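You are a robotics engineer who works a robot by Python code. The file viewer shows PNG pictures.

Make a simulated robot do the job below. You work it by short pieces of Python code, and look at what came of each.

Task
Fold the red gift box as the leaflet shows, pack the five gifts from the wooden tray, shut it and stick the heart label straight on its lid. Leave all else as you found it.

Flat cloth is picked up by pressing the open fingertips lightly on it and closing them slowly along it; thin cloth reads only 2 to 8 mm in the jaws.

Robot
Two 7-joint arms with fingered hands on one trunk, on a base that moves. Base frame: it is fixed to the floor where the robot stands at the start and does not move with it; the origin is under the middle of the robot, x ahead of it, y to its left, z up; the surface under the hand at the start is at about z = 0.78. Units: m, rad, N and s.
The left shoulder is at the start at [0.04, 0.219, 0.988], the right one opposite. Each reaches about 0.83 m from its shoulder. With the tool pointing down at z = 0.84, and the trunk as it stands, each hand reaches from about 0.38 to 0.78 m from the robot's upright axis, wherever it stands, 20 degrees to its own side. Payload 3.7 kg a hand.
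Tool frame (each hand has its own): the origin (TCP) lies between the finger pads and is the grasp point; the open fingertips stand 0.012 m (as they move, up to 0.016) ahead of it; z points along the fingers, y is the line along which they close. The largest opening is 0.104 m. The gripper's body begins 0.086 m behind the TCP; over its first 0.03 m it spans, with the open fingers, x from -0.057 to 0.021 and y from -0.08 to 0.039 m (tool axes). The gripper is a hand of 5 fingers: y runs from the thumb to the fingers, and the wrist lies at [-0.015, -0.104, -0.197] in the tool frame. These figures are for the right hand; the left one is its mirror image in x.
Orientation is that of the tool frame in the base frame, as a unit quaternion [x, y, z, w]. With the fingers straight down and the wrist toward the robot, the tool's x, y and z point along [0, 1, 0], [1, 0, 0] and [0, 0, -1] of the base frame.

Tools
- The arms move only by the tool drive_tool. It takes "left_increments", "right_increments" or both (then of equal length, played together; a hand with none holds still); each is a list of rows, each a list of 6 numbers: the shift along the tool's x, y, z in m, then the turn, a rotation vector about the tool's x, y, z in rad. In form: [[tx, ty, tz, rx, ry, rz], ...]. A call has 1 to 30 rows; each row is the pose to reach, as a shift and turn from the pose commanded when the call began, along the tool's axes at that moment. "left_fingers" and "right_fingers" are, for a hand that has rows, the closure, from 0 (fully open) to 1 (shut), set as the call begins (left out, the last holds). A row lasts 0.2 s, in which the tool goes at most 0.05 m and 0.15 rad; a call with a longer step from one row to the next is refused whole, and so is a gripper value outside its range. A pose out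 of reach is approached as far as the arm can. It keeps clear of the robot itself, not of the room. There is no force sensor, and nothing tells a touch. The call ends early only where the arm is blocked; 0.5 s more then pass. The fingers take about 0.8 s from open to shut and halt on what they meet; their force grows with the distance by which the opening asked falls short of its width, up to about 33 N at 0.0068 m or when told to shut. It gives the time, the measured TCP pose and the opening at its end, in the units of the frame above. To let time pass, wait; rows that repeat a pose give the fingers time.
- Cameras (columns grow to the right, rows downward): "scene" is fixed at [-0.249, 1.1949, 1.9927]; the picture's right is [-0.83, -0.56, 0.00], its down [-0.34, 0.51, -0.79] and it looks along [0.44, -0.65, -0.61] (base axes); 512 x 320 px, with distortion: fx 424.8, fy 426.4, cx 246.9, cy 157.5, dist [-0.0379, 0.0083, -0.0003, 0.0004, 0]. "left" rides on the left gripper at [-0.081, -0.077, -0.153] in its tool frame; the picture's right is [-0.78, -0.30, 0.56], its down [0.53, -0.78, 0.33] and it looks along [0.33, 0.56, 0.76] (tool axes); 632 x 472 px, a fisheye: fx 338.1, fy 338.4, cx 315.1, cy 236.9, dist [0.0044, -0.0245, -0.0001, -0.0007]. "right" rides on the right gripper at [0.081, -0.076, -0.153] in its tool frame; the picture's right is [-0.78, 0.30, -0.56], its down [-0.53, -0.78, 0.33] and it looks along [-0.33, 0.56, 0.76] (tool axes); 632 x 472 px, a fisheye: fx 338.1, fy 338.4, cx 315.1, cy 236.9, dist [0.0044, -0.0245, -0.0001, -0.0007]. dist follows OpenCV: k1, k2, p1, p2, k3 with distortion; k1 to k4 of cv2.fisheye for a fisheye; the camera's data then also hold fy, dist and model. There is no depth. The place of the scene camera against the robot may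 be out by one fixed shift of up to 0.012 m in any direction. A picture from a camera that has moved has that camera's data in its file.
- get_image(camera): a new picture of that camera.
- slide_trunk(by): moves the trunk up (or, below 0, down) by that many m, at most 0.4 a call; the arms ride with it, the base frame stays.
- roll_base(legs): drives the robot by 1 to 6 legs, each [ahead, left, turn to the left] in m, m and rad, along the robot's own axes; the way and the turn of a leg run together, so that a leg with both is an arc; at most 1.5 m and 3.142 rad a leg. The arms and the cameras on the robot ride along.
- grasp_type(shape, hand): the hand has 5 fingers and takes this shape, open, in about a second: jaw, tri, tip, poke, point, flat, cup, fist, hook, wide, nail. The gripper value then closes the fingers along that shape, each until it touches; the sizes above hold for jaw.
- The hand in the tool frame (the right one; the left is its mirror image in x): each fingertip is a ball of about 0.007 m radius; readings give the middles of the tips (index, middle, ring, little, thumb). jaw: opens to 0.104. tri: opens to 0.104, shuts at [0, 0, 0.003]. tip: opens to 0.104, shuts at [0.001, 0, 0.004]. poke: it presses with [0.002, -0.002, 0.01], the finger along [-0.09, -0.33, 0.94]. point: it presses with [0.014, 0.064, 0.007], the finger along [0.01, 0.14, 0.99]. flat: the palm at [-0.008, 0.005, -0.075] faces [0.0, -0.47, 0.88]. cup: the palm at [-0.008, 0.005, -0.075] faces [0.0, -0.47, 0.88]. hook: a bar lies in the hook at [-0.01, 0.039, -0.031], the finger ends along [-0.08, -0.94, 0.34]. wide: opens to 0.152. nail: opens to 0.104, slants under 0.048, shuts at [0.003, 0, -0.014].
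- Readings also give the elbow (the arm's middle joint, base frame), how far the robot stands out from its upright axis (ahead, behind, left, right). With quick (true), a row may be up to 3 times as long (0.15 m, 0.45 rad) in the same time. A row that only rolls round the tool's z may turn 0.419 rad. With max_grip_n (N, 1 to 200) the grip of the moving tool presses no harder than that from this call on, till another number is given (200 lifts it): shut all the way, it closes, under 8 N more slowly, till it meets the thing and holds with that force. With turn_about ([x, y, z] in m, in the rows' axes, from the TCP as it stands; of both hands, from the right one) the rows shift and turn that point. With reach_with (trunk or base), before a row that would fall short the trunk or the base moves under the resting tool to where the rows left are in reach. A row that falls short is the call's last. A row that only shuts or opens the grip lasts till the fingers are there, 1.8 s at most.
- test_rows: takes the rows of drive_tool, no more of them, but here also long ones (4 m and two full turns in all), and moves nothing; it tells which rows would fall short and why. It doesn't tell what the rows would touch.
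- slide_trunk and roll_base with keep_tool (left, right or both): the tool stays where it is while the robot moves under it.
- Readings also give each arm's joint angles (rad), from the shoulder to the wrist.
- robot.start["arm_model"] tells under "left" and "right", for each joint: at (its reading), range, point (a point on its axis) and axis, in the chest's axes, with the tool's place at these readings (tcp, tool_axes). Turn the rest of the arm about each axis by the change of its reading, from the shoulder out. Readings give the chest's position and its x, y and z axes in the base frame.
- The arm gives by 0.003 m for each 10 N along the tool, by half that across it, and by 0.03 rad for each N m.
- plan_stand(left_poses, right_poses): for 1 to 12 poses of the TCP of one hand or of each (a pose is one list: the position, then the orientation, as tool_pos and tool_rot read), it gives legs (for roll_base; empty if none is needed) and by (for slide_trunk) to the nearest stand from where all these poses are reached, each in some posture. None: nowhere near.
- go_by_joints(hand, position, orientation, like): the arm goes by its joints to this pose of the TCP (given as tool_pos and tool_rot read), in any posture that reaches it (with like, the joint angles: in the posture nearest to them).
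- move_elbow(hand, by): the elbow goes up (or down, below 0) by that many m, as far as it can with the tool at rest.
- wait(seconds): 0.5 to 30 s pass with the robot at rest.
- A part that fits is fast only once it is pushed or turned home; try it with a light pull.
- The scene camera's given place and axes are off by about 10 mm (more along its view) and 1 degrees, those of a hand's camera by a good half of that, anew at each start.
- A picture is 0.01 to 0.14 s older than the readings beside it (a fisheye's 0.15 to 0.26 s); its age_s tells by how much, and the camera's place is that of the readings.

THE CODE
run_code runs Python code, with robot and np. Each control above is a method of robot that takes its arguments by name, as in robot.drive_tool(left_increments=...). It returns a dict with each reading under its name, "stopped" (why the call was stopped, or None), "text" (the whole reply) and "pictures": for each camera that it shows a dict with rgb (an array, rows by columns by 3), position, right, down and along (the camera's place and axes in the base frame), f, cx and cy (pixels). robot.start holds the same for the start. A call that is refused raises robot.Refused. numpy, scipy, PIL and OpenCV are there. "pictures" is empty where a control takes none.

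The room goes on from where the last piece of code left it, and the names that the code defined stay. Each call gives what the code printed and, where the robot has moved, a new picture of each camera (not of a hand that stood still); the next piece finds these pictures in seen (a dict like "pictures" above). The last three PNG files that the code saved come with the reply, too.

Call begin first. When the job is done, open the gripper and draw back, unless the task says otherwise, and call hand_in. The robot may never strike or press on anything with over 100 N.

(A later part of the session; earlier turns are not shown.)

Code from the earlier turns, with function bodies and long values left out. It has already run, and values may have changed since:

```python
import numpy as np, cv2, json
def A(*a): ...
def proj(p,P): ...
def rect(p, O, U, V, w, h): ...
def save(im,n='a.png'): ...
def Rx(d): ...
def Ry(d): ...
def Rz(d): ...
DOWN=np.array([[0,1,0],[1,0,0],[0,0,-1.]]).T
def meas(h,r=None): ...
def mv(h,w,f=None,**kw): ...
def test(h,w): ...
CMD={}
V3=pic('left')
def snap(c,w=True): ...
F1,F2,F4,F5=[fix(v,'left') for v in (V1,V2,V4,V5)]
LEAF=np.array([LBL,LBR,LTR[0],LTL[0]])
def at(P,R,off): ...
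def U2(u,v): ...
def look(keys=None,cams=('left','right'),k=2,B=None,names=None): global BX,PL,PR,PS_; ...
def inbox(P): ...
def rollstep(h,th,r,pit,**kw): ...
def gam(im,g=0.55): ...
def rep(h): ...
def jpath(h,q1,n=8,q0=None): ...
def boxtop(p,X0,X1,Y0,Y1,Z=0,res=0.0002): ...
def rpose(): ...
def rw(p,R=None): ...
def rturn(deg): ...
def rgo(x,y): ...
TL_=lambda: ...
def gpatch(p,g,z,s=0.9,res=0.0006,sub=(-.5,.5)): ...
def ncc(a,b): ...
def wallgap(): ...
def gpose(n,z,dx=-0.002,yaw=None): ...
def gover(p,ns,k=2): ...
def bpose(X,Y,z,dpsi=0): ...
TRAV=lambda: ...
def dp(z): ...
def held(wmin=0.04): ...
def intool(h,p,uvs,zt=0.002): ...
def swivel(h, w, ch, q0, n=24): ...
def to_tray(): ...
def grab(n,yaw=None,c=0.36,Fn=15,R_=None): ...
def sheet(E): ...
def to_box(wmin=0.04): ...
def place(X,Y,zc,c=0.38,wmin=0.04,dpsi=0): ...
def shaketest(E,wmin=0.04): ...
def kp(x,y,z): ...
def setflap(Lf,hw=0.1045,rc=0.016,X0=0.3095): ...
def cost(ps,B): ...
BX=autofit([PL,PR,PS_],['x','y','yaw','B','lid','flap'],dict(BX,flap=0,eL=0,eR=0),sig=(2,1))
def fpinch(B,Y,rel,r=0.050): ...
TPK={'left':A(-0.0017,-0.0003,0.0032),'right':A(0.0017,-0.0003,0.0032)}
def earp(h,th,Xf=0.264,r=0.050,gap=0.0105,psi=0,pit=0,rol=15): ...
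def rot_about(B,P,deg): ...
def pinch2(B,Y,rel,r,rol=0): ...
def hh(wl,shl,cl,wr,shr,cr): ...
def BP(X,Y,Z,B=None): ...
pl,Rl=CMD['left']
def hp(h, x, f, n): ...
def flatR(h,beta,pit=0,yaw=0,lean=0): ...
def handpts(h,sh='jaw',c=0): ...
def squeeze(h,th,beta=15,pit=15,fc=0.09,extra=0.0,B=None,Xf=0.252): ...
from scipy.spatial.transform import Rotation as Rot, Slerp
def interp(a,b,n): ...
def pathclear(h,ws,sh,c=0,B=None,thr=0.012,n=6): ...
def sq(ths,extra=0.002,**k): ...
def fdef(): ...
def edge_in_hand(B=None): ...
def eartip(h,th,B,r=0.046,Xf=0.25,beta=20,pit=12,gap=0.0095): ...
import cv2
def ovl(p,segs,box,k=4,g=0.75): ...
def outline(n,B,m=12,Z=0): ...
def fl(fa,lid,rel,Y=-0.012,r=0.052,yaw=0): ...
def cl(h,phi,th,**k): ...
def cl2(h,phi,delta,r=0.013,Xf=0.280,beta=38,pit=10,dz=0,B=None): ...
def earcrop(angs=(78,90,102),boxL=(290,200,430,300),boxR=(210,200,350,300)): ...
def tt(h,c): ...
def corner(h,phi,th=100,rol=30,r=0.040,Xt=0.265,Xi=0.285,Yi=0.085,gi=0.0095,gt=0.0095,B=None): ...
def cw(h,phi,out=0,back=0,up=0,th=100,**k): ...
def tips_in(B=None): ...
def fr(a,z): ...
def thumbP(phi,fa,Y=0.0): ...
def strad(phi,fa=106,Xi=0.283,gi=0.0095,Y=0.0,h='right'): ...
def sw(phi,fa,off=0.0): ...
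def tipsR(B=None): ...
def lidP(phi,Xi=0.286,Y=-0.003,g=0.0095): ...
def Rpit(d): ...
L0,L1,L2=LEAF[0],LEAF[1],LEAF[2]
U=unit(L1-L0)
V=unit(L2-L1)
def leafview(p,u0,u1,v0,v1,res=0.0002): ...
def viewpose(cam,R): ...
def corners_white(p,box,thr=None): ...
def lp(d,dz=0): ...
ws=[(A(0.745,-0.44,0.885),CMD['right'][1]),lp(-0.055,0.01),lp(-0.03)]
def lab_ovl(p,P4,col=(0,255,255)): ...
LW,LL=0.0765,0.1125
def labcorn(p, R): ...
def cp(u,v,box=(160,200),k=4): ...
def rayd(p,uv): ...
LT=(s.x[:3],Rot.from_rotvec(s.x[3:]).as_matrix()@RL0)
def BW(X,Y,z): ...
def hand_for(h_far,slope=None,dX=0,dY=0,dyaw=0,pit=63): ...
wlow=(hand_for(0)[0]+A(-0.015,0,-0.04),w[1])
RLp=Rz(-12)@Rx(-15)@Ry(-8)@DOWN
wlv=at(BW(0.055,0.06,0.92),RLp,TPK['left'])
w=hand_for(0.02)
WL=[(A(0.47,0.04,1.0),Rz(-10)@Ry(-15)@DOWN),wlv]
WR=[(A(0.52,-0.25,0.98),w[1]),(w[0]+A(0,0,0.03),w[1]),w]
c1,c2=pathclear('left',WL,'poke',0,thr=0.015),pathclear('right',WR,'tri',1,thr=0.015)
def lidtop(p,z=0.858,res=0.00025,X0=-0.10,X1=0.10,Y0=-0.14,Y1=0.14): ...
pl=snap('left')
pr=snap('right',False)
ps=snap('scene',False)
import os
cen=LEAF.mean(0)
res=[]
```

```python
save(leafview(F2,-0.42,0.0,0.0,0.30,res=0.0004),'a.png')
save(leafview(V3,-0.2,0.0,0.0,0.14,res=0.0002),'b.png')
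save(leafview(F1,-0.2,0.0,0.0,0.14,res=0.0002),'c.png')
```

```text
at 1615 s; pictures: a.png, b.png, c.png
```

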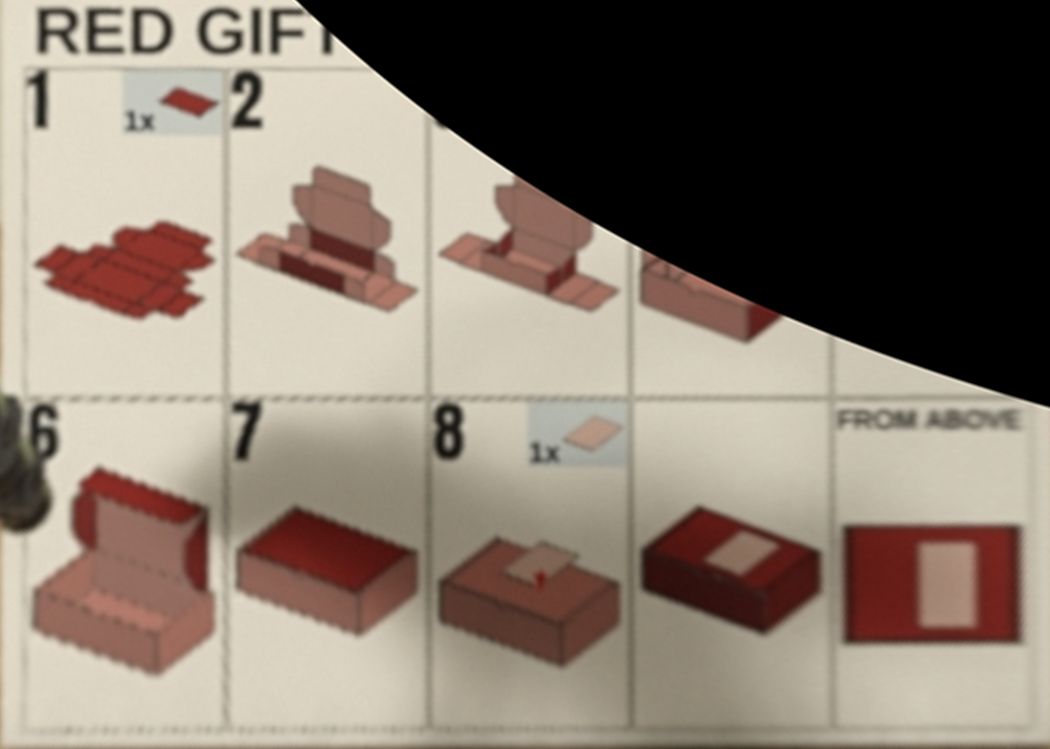

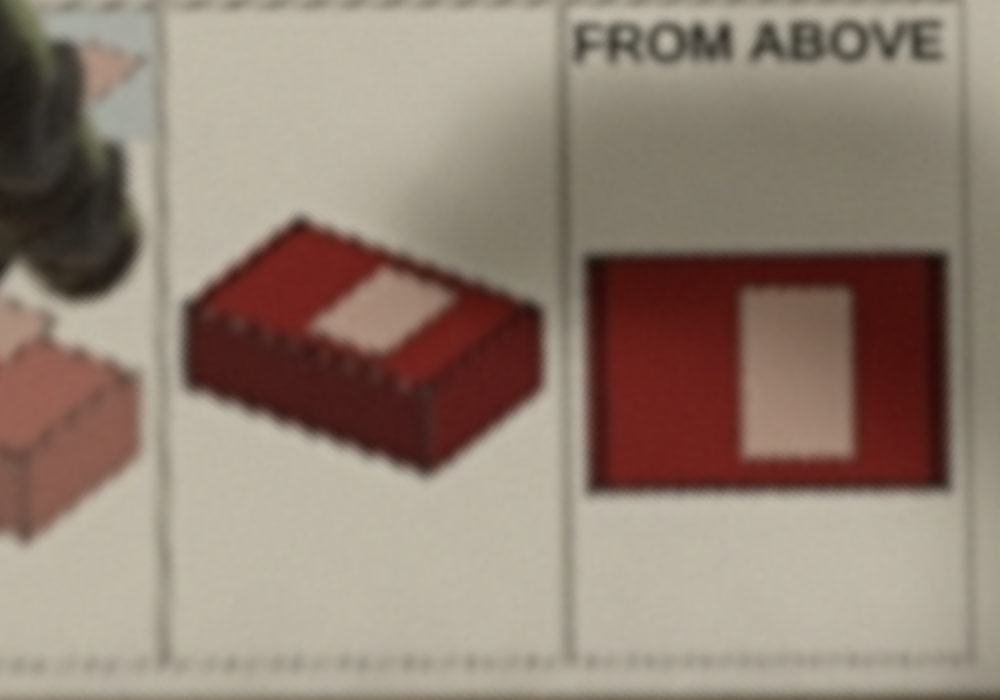

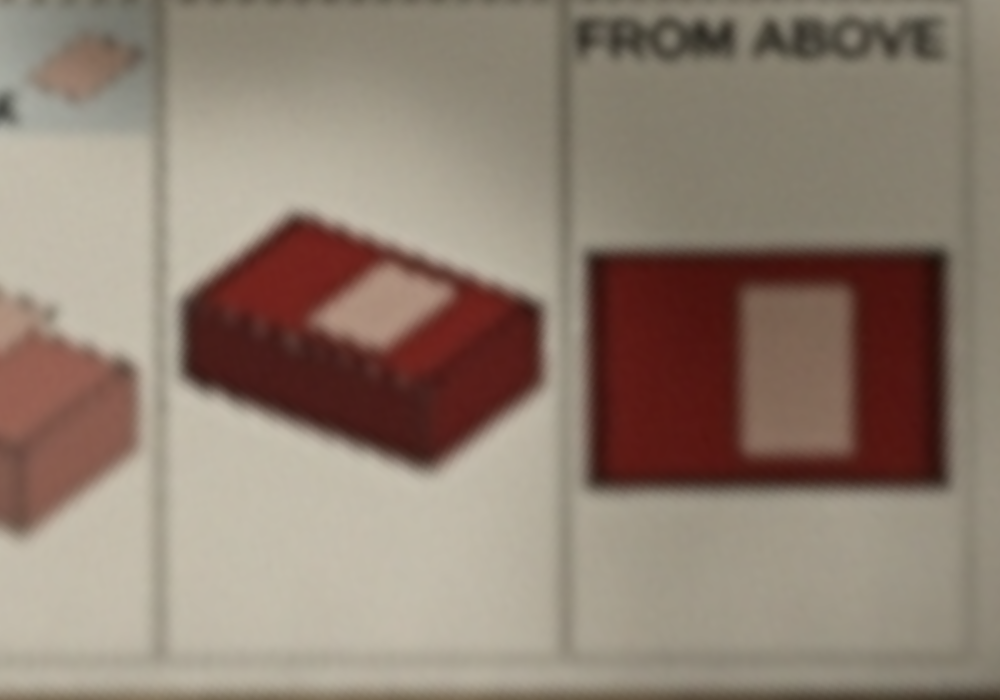

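```python
w=hand_for(0.008)
print(pathclear('right',[w],'tri',1,thr=0.008), hh(CMD['left'],'poke',0,w,'tri',1))
mv('right',[w],v=0.015)
pl=snap('left'); pr=snap('right',False)
save(lidtop(pl),'a.png')
P,R=meas('right'); C=labcorn(P+R@LT[0],R@LT[1]); print(C)
save(ovl(pr,[lab_ovl(pr,C)],(180,220,380,400),k=5),'b.png')
save(ovl(pl,[lab_ovl(pl,C)],(360,180,632,472),k=4),'c.png')
```

```text
[] 0.08407280085220525
right pos [ 0.4723 -0.1262  0.919 ] err mm [ 0.4 -1.6 -1.6] ang [ 0.2 -0.3 -0.1] w 0.0 q [ 0.26  0.08 -0.91  1.57  1.66  0.88 -1.56] el [ 0.05 -0.36  0.91]
[[ 0.5692 -0.0972  0.8666]
 [ 0.5644 -0.1735  0.8663]
 [ 0.468  -0.1677  0.924 ]
 [ 0.4728 -0.0913  0.9243]]
at 1616 s; pictures: scene, right, a.png, b.png, c.png
```

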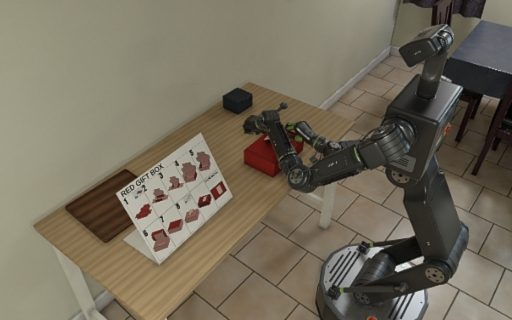

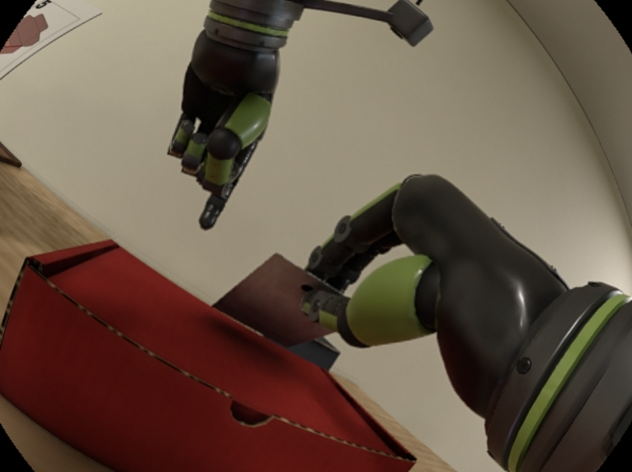

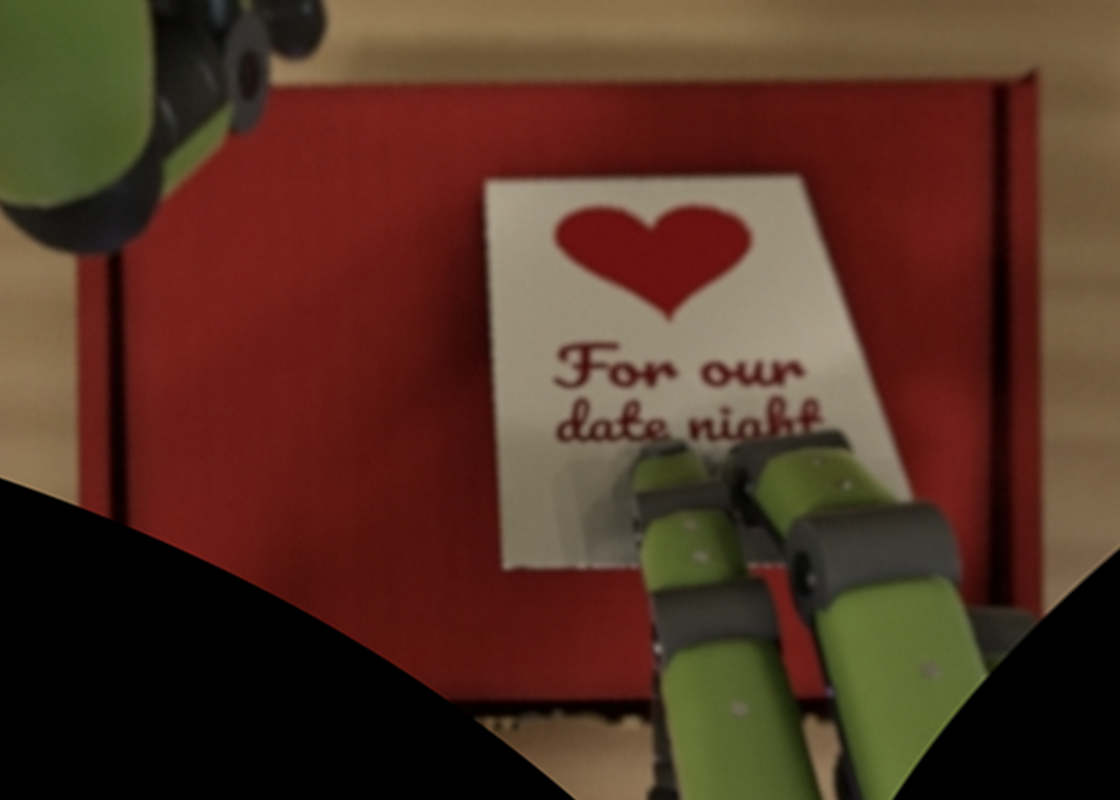

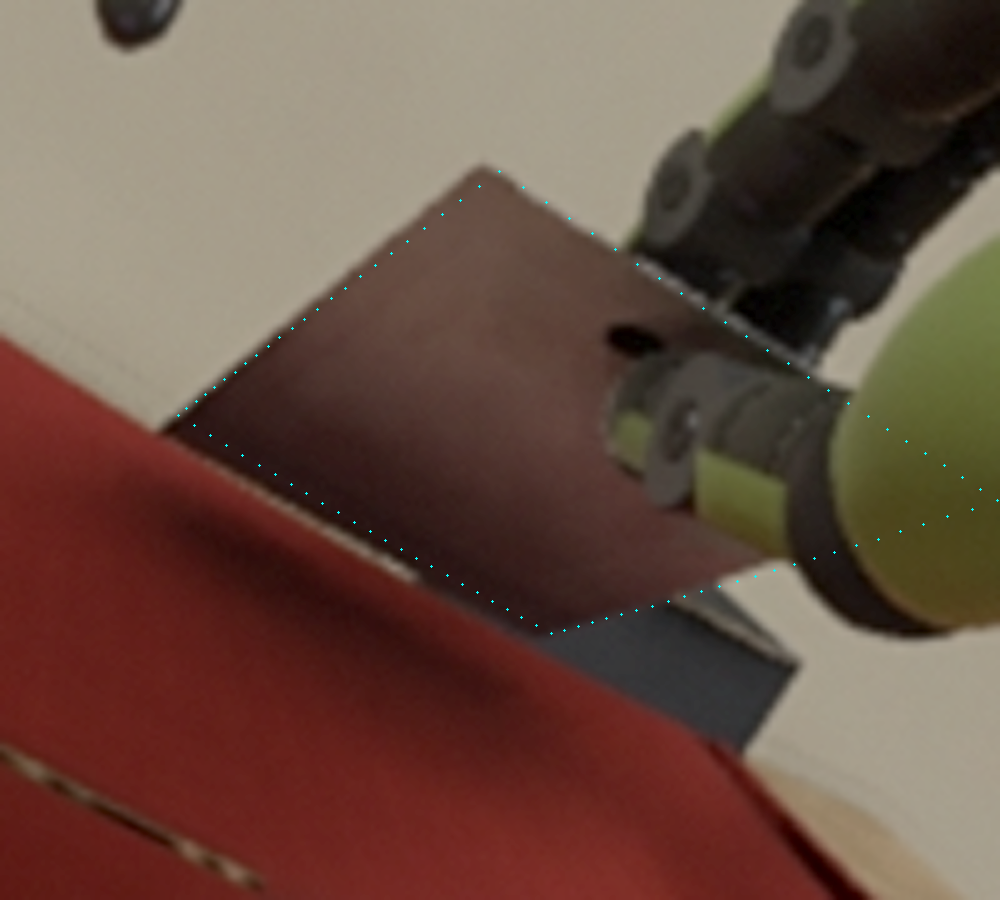

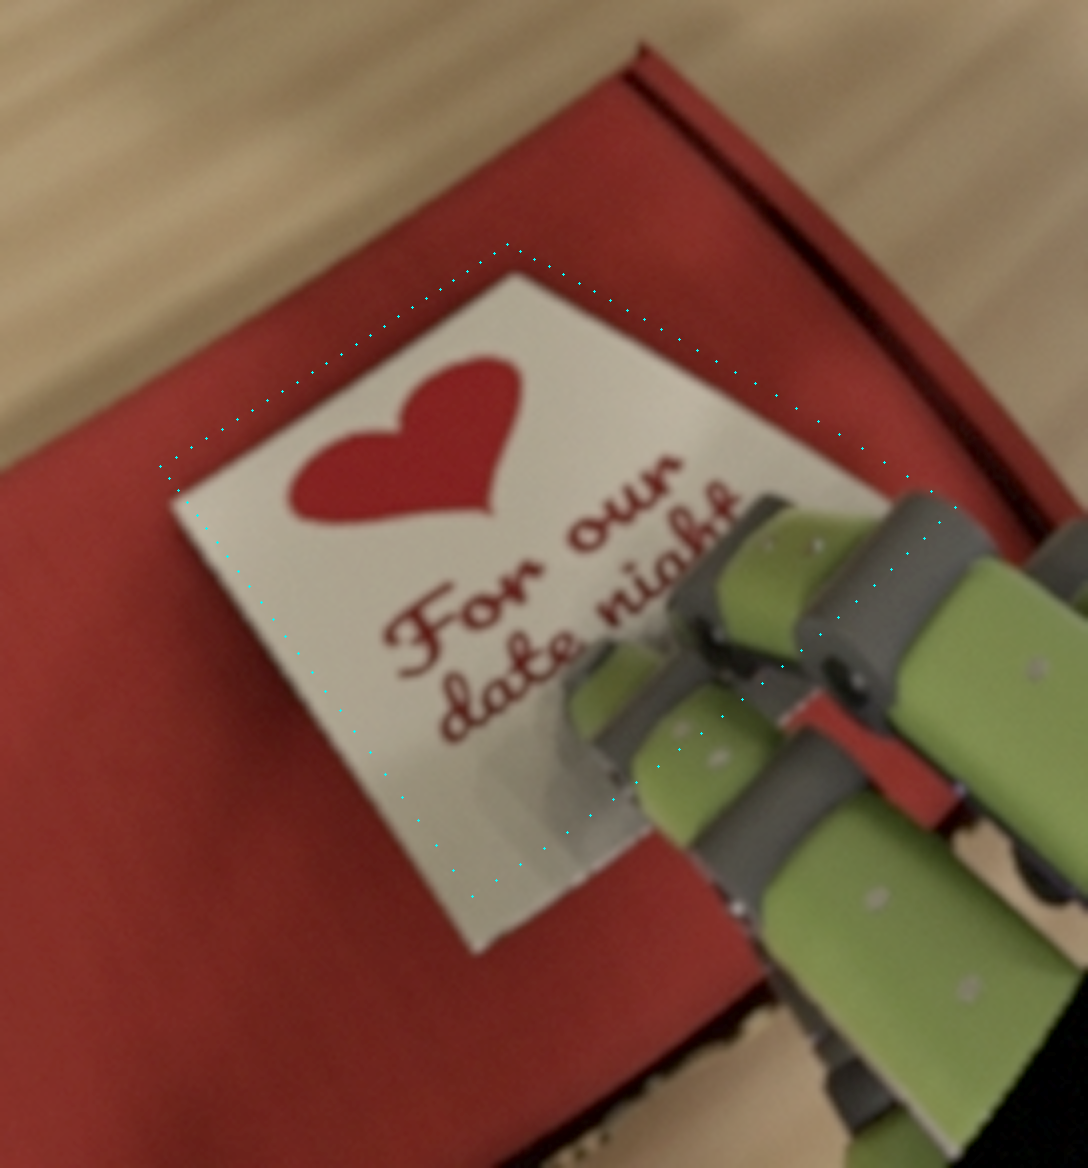

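```python
w=hand_for(0.003,dX=0.0045,dY=0.001)
print(pathclear('right',[w],'tri',1,thr=0.008), hh(CMD['left'],'poke',0,w,'tri',1))
mv('right',[hand_for(0.008,dX=0.0045,dY=0.001),w],v=0.01)
pl=snap('left'); pr=snap('right',False)
def lt(p,z=0.858,g=0.8):
    im=lidtop(p,z).copy(); im=(255*(im/255.)**g).astype(np.uint8)
    for x in range(0,1120,100): cv2.line(im,(x,0),(x,8),(0,255,255),1); cv2.putText(im,str(x),(x+2,20),0,0.4,(0,255,255))
    for y in range(0,800,100): cv2.line(im,(0,y),(8,y),(0,255,255),1); cv2.putText(im,str(y),(10,y+4),0,0.4,(0,255,255))
    return im
save(lt(pl),'a.png')
P,R=meas('right'); C=labcorn(P+R@LT[0],R@LT[1]); print(C)
save(ovl(pr,[lab_ovl(pr,C)],(180,220,380,400),k=5),'b.png')
```

```text
[] 0.08265901843437592
right pos [ 0.4772 -0.1238  0.9149] err mm [ 0.7  0.1 -0.7] ang [ 0.2 -0.3 -0. ] w 0.0 q [ 0.27  0.07 -0.9   1.53  1.65  0.88 -1.54] el [ 0.06 -0.35  0.91]
[[ 0.5738 -0.0946  0.862 ]
 [ 0.5691 -0.171   0.8617]
 [ 0.4727 -0.1653  0.9195]
 [ 0.4775 -0.0889  0.9199]]
at 1618 s; pictures: scene, right, a.png, b.png
```

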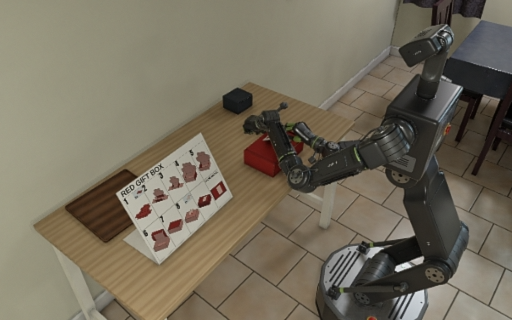

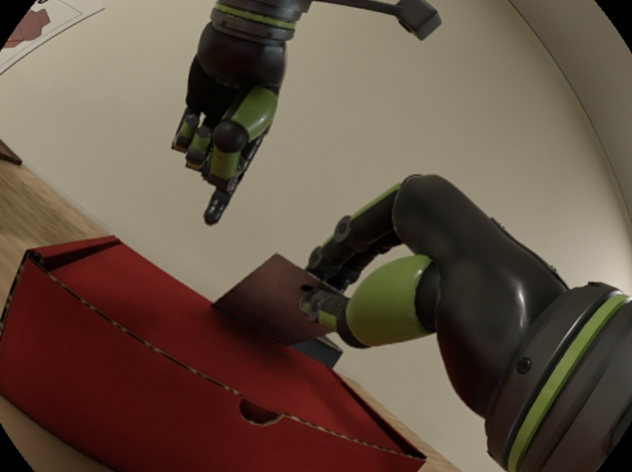

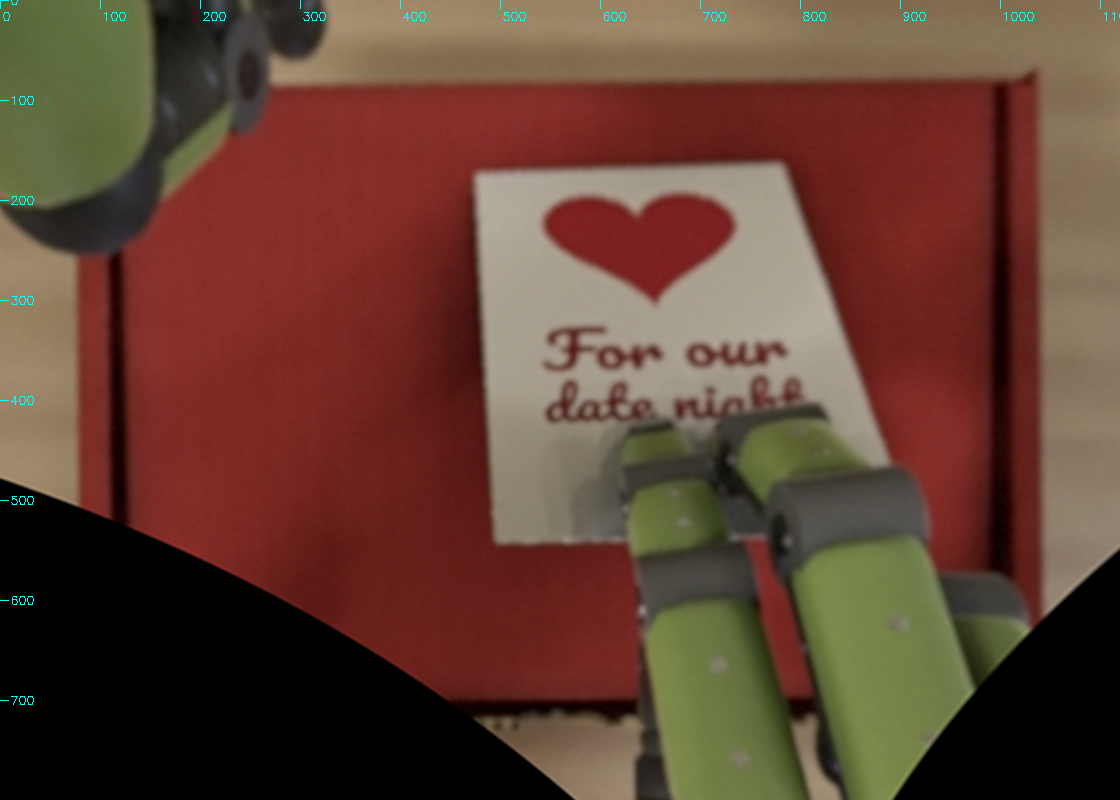

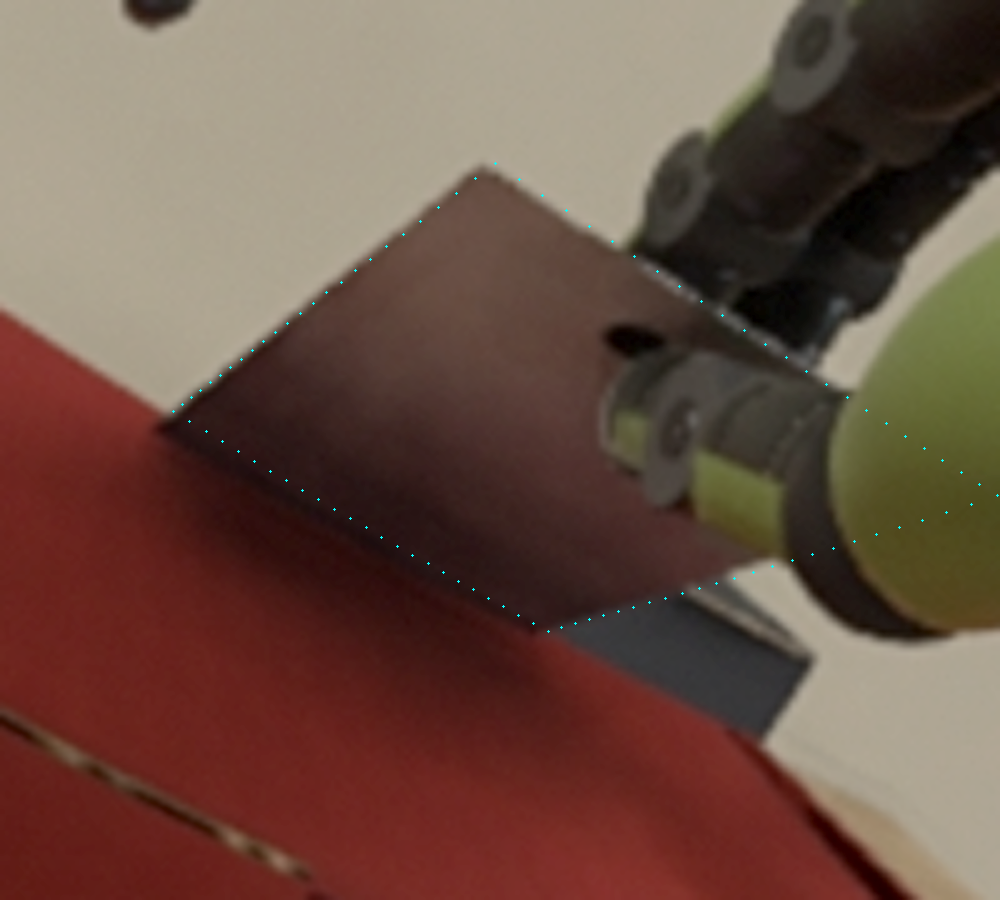

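```python
from scipy.ndimage import map_coordinates, gaussian_filter
from scipy.optimize import least_squares
def edgepts(im,p0,p1,n=20,half=12,chan=None):
    """subpixel edge points along a segment in a rectified picture"""
    g=chan(im) if chan else im[...,1].astype(float)
    p0=A(*p0); p1=A(*p1); d=(p1-p0)/np.linalg.norm(p1-p0); nn=A(-d[1],d[0]); out=[]
    s=np.arange(-half,half+.01,0.5)
    for t in np.linspace(0,1,n):
        c=p0+(p1-p0)*t
        prof=np.mean([map_coordinates(g,[(c+d*k)[1]+nn[1]*s,(c+d*k)[0]+nn[0]*s],order=1) for k in range(-5,6)],axis=0)
        dp=np.abs(np.gradient(gaussian_filter(prof,2))); wgt=np.clip(dp-0.5*dp.max(),0,None)
        out.append(c+nn*(wgt@s)/wgt.sum())
    return np.array(out)
def ang(E,vert=False):
    if vert: k=np.polyfit(E[:,1],E[:,0],1); return np.degrees(np.arctan(k[0])), np.polyval(k,400), np.std(E[:,0]-np.polyval(k,E[:,1]))
    k=np.polyfit(E[:,0],E[:,1],1); return -np.degrees(np.arctan(k[0])), np.polyval(k,638), np.std(E[:,1]-np.polyval(k,E[:,0]))
im=lidtop(pl)
Eb=edgepts(im,(290,87),(980,80),40); El=edgepts(im,(79,270),(80,480)); Er=edgepts(im,(1040,100),(1043,590))
Ef=edgepts(im,(480,700),(620,699),half=9,chan=lambda i:i[...,0].astype(float))
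print('box back',ang(Eb),'left',ang(El,1),'right',ang(Er,1),'front',ang(Ef))
Lf=edgepts(im,(490,171),(770,162)); Ll=edgepts(im,(476,190),(494,530)); Lr=edgepts(im,(793,180),(882,440)); Ln=np.vstack([edgepts(im,(505,543),(570,542),8),edgepts(im,(742,538),(755,538),2,half=7)])
print('label far',ang(Lf),'near',ang(Ln))
def px2w(E,z=0.858): return np.array([BW(0.10-(y)*0.00025,0.14-(x)*0.00025,z) for x,y in E])
cam=A(pl['position']); print(cam)
def labres(x,sets,lw=LW,ll=LL):
    R=Rz(BX['yaw']+x[3])@Rot.from_euler('y',x[4],degrees=True).as_matrix()@Rot.from_euler('x',x[5],degrees=True).as_matrix()
    c=BW(x[0],x[1],x[2]); out=[]
    for E,(ax,val) in sets:
        D=px2w(E)-cam; t=((c-cam)@R[:,2])/(D@R[:,2]); Q=(cam+D*t[:,None]-c)@R
        out.append(Q[:,ax]-val)
    return np.concatenate(out)*1000
sets=[(Lf,(0,0)),(Ll,(1,LW/2)),(Lr,(1,-LW/2)),(Ln[:8],(0,-LL))]
s=least_squares(labres,[0.057,-0.019,0.862,0,31,0],args=(sets,),x_scale=[.001,.001,.001,1,1,1])
print(s.x, np.std(s.fun))
```

```text
box back (np.float64(0.5181230549548395), np.float64(81.20810440117765), np.float64(0.24636751467160928)) left (np.float64(0.515037976531184), np.float64(77.42959062315964), np.float64(0.11306735439670441)) right (np.float64(0.5059222763064942), np.float64(1040.4687096196408), np.float64(0.19811776876800044)) front (np.float64(0.265055794574479), np.float64(698.9600934536412), np.float64(0.20101118124275313))
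label far (np.float64(1.8007544068733474), np.float64(166.83156365611325), np.float64(0.06943843130259042)) near (np.float64(1.1572059084151183), np.float64(541.006901526186), np.float64(0.41938752249950384))
[ 0.4626 -0.0742  1.0813]
[ 0.0574 -0.0165  0.8596  0.4143 31.1899 -1.4871] 0.07629386088714057
at 1618 s; pictures: none, as the robot has not moved
```

```python
LT=(LT[0],LT[1]@Rot.from_euler('x',-1.5,degrees=True).as_matrix())
w0=hand_for(0.003,dX=0.0045,dY=-0.0012)
mv('right',[hand_for(0.005,dX=0.0045,dY=-0.0012)],v=0.01)
wT=hand_for(0.0005,dX=0.0045,dY=-0.0012)
Rl=wT[1]@LT[1]; th0=np.degrees(np.arcsin(-Rl[2,0])); print(th0)
def arc(th,dX=0,dY=0,dz=0):
    r=0.1045; a=np.radians(th); a0=np.radians(th0)
    return (wT[0]+Rz(BX['yaw'])@A(-r*(np.cos(a)-np.cos(a0))+dX,dY,r*(np.sin(a)-np.sin(a0))+dz),wT[1])
ws=[wT]+[arc(t) for t in (28,25,22)]
print(pathclear('right',ws,'tri',1,thr=0.008), arc(7)[0], wlow[0])
print(test('right',ws+[arc(15),arc(7)]) if False else '')
mv('right',ws,v=0.01)
pl=snap('left'); pr=snap('right',False)
save(lt(pl),'a.png')
save(ovl(pr,[],(180,200,400,400),k=5),'b.png')
```

```text
Traceback (most recent call last):
  File "code253", line 3, in <module>
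    mv('right',[hand_for(0.005,dX=0.0045,dY=-0.0012)],v=0.01)
    ~~^^^^^^^^^^^^^^^^^^^^^^^^^^^^^^^^^^^^^^^^^^^^^^^^^^^^^^^
  File "code252", line 15, in ang
    if vert: k=np.polyfit(E[:,1],E[:,0],1); return np.degrees(np.arctan(k[0])), np.polyval(k,400), np.std(E[:,0]-np.polyval(k,E[:,1]))
       ^^^^
ValueError: The truth value of an array with more than one element is ambiguous. Use a.any() or a.all()
at 1618 s; pictures: none, as the robot has not moved
```

```python
import types, dis
eang=ang
new={'ang','edgepts','px2w','cam','labres','sets','s','im','Eb','El','Er','Ef','Lf','Ll','Lr','Ln','lt','res','cen','arc','C','P','R','w','v','k','f','u','d','p'}
def gl(c):
    o=set(i.argval for i in dis.get_instructions(c) if i.opname=='LOAD_GLOBAL')
    for k in c.co_consts:
        if isinstance(k,types.CodeType): o|=gl(k)
    return o
for n_,f_ in list(globals().items()):
    if isinstance(f_,types.FunctionType) and f_.__code__.co_filename.startswith('code'):
        x_=gl(f_.__code__)&new
        if x_: print(n_,f_.__code__.co_filename,x_)
for n_,f_ in list(globals().items()):
    if isinstance(f_,types.FunctionType) and f_.__code__.co_filename.startswith('code') and 'ang' in gl(f_.__code__):
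        ins=list(dis.get_instructions(f_.__code__))
        for j,i in enumerate(ins):
            if i.argval=='ang':
                print(n_,[ (a.opname[:10],a.argrepr) for a in ins[max(0,j-10):j+18]])
```

```text
Rpit code225 {'R'}
labres code252 {'cam', 'px2w'}
at 1618 s; pictures: none, as the robot has not moved
```

```python
print(mv.__code__.co_filename)
G=mv.__globals__
for n_,f_ in list(globals().items()):
    if isinstance(f_,types.FunctionType) and f_.__globals__ is G:
        x_=gl(f_.__code__)&new
        if x_: print(n_,f_.__code__.co_filename,x_)
def show(c,n_):
    ins=list(dis.get_instructions(c))
    for j,i in enumerate(ins):
        if i.argval=='ang':
            print(n_,[ (a.opname[:8],a.argrepr) for a in ins[max(0,j-10):j+22]])
    for k in c.co_consts:
        if isinstance(k,types.CodeType): show(k,n_)
for n_,f_ in list(globals().items()):
    if isinstance(f_,types.FunctionType) and f_.__globals__ is G and 'ang' in gl(f_.__code__): show(f_.__code__,n_)
print(os.listdir('.'))
```

```text
<string>
dense <string> {'ang'}
move <string> {'ang'}
Rpit code225 {'R'}
labres code252 {'cam', 'px2w'}
dense [('BINARY_S', ''), ('LOAD_DER', 'cur'), ('LOAD_FAS', 'h'), ('BINARY_S', ''), ('LOAD_CON', '0'), ('BINARY_S', ''), ('BINARY_O', '-'), ('CALL', ''), ('LOAD_DER', 'v'), ('BINARY_O', '/'), ('LOAD_GLO', 'ang + NULL'), ('LOAD_DER', 'W'), ('LOAD_FAS', 'h'), ('BINARY_S', ''), ('LOAD_DER', 'i'), ('BINARY_S', ''), ('LOAD_CON', '1'), ('BINARY_S', ''), ('LOAD_DER', 'cur'), ('LOAD_FAS', 'h'), ('BINARY_S', ''), ('LOAD_CON', '1'), ('BINARY_S', ''), ('CALL', ''), ('LOAD_DER', 'wv'), ('BINARY_O', '/'), ('CALL', ''), ('YIELD_VA', ''), ('RESUME', ''), ('POP_TOP', ''), ('JUMP_BAC', 'to L1'), ('END_FOR', '')]
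move [('COPY_FRE', ''), ('RETURN_G', ''), ('POP_TOP', ''), ('RESUME', ''), ('LOAD_FAS', '.0'), ('GET_ITER', ''), ('FOR_ITER', 'to L2'), ('STORE_FA', 'j'), ('LOAD_GLO', 'ang + NULL'), ('LOAD_GLO', 'CMD'), ('LOAD_DER', 'h'), ('BINARY_S', ''), ('LOAD_CON', '1'), ('BINARY_S', ''), ('LOAD_DER', 'D'), ('LOAD_DER', 'h'), ('BINARY_S', ''), ('LOAD_DER', 'i'), ('LOAD_FAS', 'j'), ('BINARY_O', '+'), ('BINARY_S', ''), ('LOAD_CON', '1'), ('BINARY_S', ''), ('CALL', ''), ('LOAD_CON', '2.8'), ('COMPARE_', '>'), ('YIELD_VA', ''), ('RESUME', ''), ('POP_TOP', ''), ('JUMP_BAC', 'to L1')]
['now.json', '.link', 'lib3.py', 'cal.pkl', '.new', 'a.png', 'lib4.py', '.mark', 'lib8.py', 'c.png', '.shown', 'lib6.py', 'd.png', 'lib.py', 'lib2.py', 'printed.txt', 'lib5.py', 'lib7.py', 'pics', 'b.png']
at 1618 s; pictures: none, as the robot has not moved
```

```python
import ast
for fn in ['lib.py']+[f'lib{i}.py' for i in range(2,9)]:
    src=open(fn).read(); t_=ast.parse(src)
    for nd in t_.body:
        if isinstance(nd,ast.FunctionDef) and nd.name in new:
            seg=ast.get_source_segment(src,nd); print(fn,seg)
            if nd.name=='ang': exec(seg,globals())
print(ang(np.eye(3),Rz(10)), CMD['right'][0], meas('right')[0])
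```

```text
lib2.py def ang(Ra,Rb): return np.linalg.norm(Rot.from_matrix(Ra.T@Rb).as_rotvec())
0.17453292519943292 [ 0.4765 -0.1239  0.9156] [ 0.4772 -0.1238  0.915 ]
at 1618 s; pictures: none, as the robot has not moved
```

```python
mv('right',[hand_for(0.005,dX=0.0045,dY=-0.0012)],v=0.01)
wT=hand_for(0.001,dX=0.0045,dY=-0.0012)
Rl=wT[1]@LT[1]; th0=np.degrees(np.arcsin(-Rl[2,0])); print(th0)
def arcw(th,dX=0,dY=0,dz=0):
    r=0.1045; a=np.radians(th); a0=np.radians(th0)
    return (wT[0]+Rz(BX['yaw'])@A(-r*(np.cos(a)-np.cos(a0))+dX,dY,r*(np.sin(a)-np.sin(a0))+dz),wT[1])
ws=[wT]+[arcw(t) for t in (28,25,22)]
pc=pathclear('right',ws,'tri',1,thr=0.008); print(pc, arcw(7)[0], wlow[0])
if not pc: mv('right',ws,v=0.01)
pl=snap('left'); pr=snap('right',False)
save(lt(pl),'a.png')
save(ovl(pr,[],(180,200,400,400),k=5),'b.png')
```

```text
right pos [ 0.4773 -0.1256  0.9165] err mm [ 0.9  0.4 -1.2] ang [-0.  -0.1  0.2] w 0.0 q [ 0.26  0.07 -0.9   1.54  1.66  0.88 -1.54] el [ 0.06 -0.35  0.91]
31.203268338586447
[] [ 0.4621 -0.1251  0.8723] [ 0.4561 -0.1244  0.8726]
right pos [ 0.4705 -0.1266  0.8973] err mm [ 1.6 -1.  -1.4] ang [-0.   0.1  0.2] w 0.0 q [ 0.25  0.08 -0.92  1.5   1.6   0.9  -1.46] el [ 0.05 -0.36  0.91]
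at 1620 s; pictures: scene, right, a.png, b.png
```

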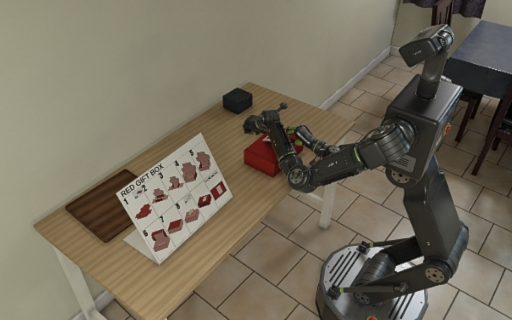

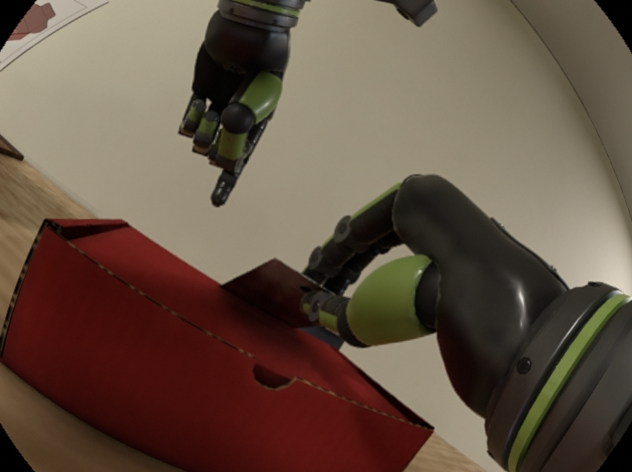

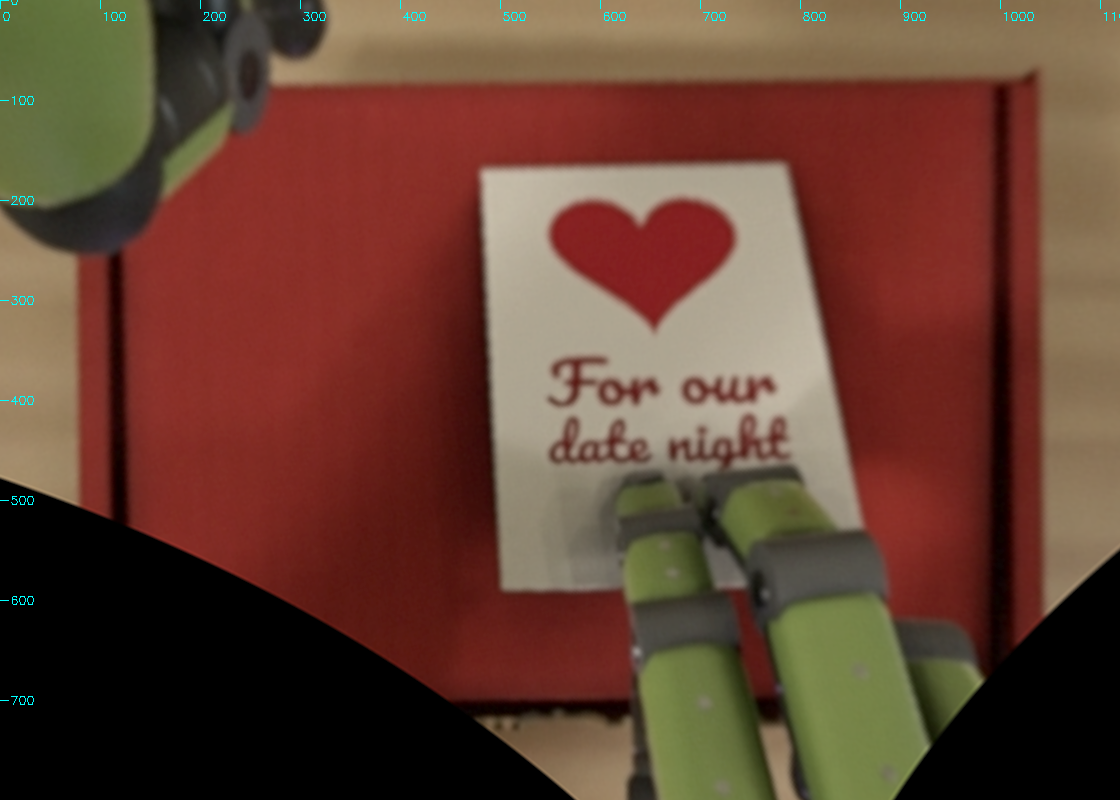

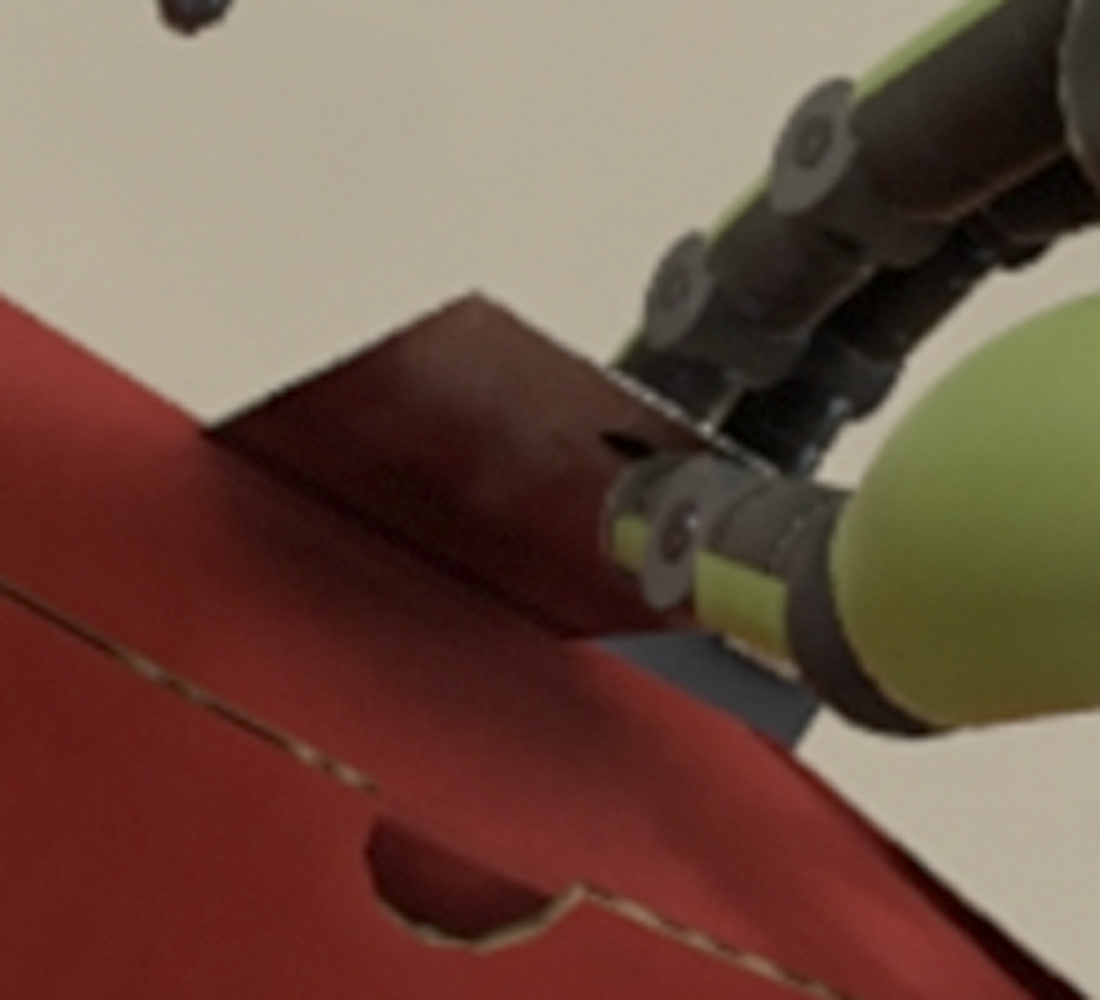

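```python
ws=[arcw(t,dX=-0.001) for t in (19,16,12)]
pc=pathclear('right',ws,'tri',1,thr=0.005); print(pc)
if not pc: mv('right',ws,v=0.01)
pl=snap('left'); pr=snap('right',False)
save(lt(pl),'a.png')
save(ovl(pr,[],(180,200,400,400),k=5),'b.png')
```

```text
[]
right pos [ 0.4631 -0.1261  0.8802] err mm [ 0.5 -0.9 -1. ] ang [-0.1 -0.   0.2] w 0.0 q [ 0.23  0.08 -0.94  1.46  1.56  0.92 -1.4 ] el [ 0.05 -0.35  0.91]
at 1621 s; pictures: scene, right, a.png, b.png
```

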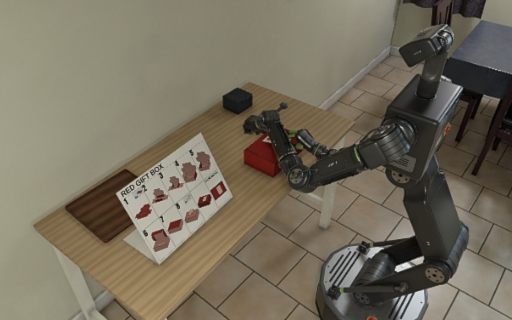

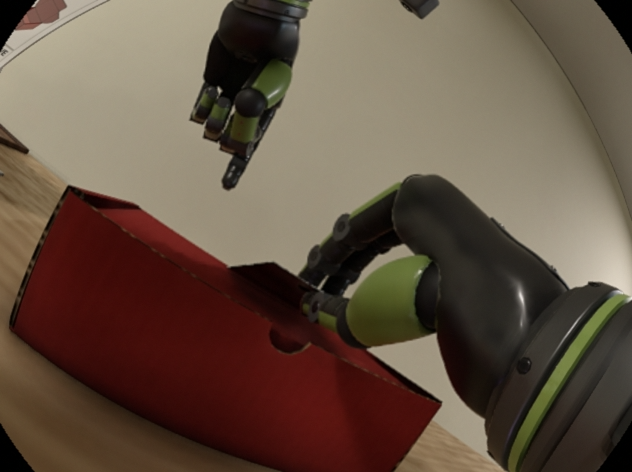

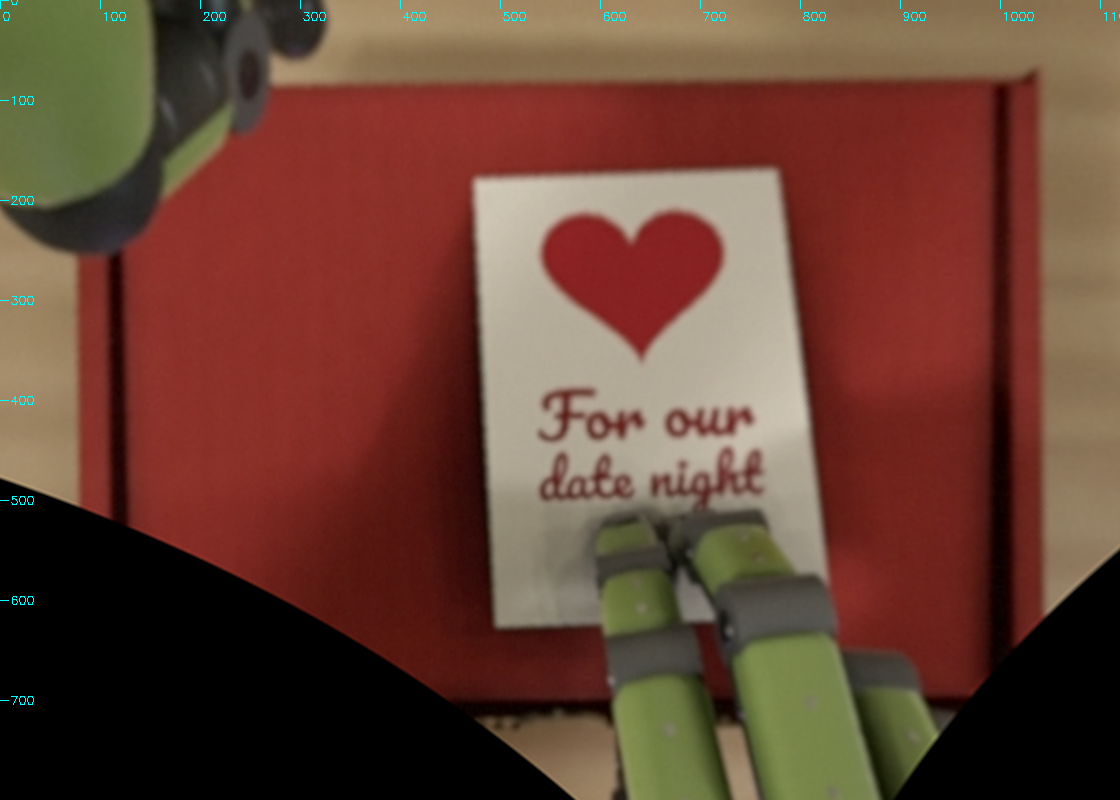

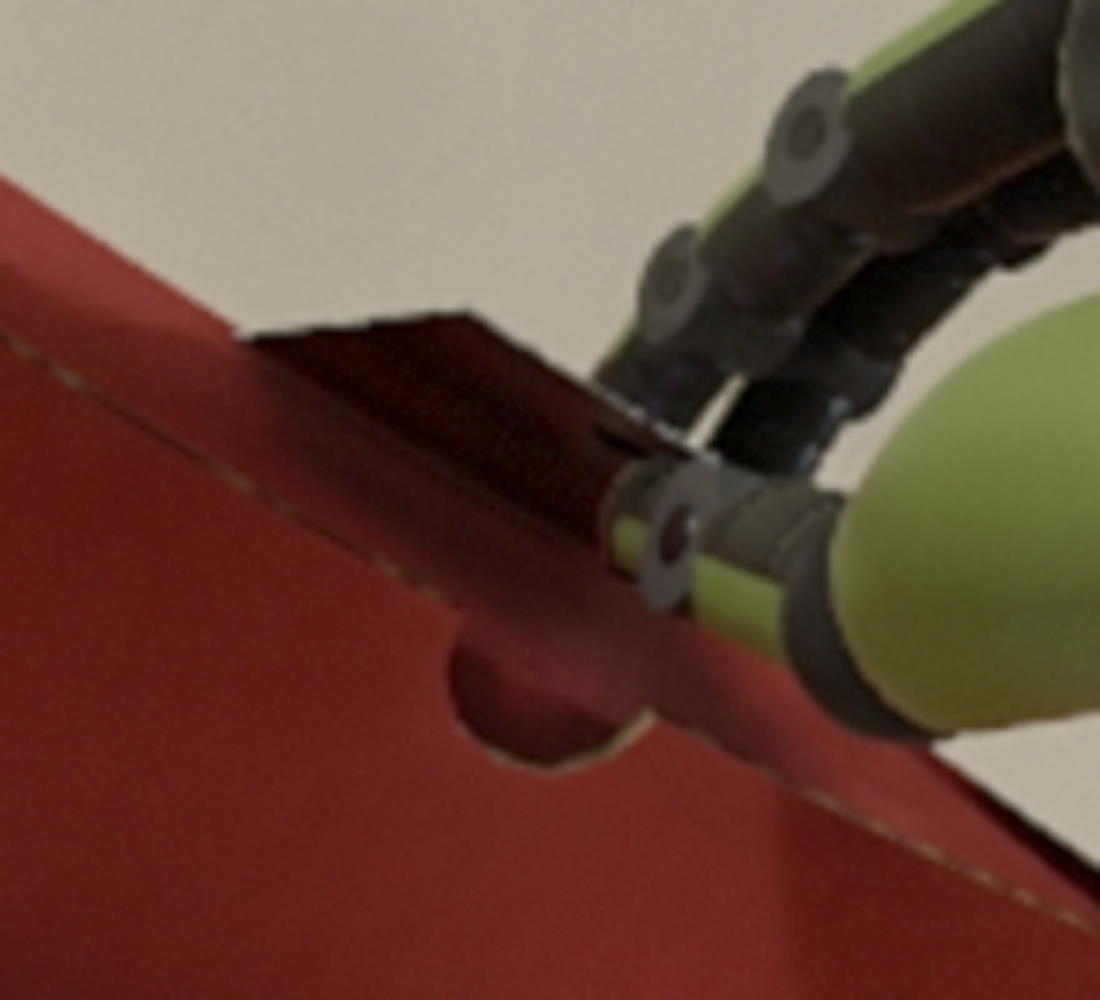

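```python
def fitlab(p,x0,spans=((0.06,0.94),(0.05,0.95),(0.05,0.75),(0.05,0.28)),show=True,z=0.858):
    global cam
    im=lidtop(p,z); cam=A(p['position']); x=A(*x0)
    def w2px(Q):
        Q=cam+(Q-cam)*(z-cam[2])/(Q[2]-cam[2]); d=Rz(BX['yaw']).T@(Q-BW(0,0,z))
        return A((0.14-d[1])/0.00025,(0.10-d[0])/0.00025)
    for it,half in enumerate((16,9,8)):
        R=Rz(BX['yaw']+x[3])@Rot.from_euler('y',x[4],degrees=True).as_matrix()@Rot.from_euler('x',x[5],degrees=True).as_matrix()
        c=BW(*x[:3]); fl,fr,nr,nl=[w2px(c+R@A(a,b,0)) for a,b in ((0,LW/2),(0,-LW/2),(-LL,-LW/2),(-LL,LW/2))]
        sets=[]
        for (a,b,con),sp in zip(((fl,fr,(0,0)),(fl,nl,(1,LW/2)),(fr,nr,(1,-LW/2)),(nl,nr,(0,-LL))),spans):
            if sp: sets.append((edgepts(im,a+(b-a)*sp[0],a+(b-a)*sp[1],12,half),con))
        s=least_squares(labres,x,args=(sets,),x_scale=[.001,.001,.001,1,1,1],loss='soft_l1',f_scale=0.2); x=s.x
    o=lt(p,z)
    for E,_ in sets:
        for q in E: cv2.circle(o,(int(round(q[0])),int(round(q[1]))),1,(0,255,255),-1)
    print('label far centre X %.4f Y %.4f z %.4f yaw %.2f slope %.1f roll %.1f'%tuple(x),'rms %.2f'%np.std(s.fun))
    return x,o
def fitbox(p):
    im=lidtop(p)
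    print('box back',np.round(eang(edgepts(im,(290,87),(980,80),40)),2),'left',np.round(eang(edgepts(im,(79,270),(80,480)),1),2),'right',np.round(eang(edgepts(im,(1040,100),(1043,590)),1),2))
xl,o=fitlab(pl,[0.056,-0.0165,0.859,1.5,12,0]); fitbox(pl); save(o,'a.png')
```

```text
label far centre X 0.0560 Y -0.0160 z 0.8596 yaw 2.27 slope 10.0 roll 0.8 rms 0.10
box back [ 0.52 80.98  0.24] left [ 0.53 77.72  0.09] right [   0.52 1041.51    0.18]
at 1621 s; pictures: a.png
```

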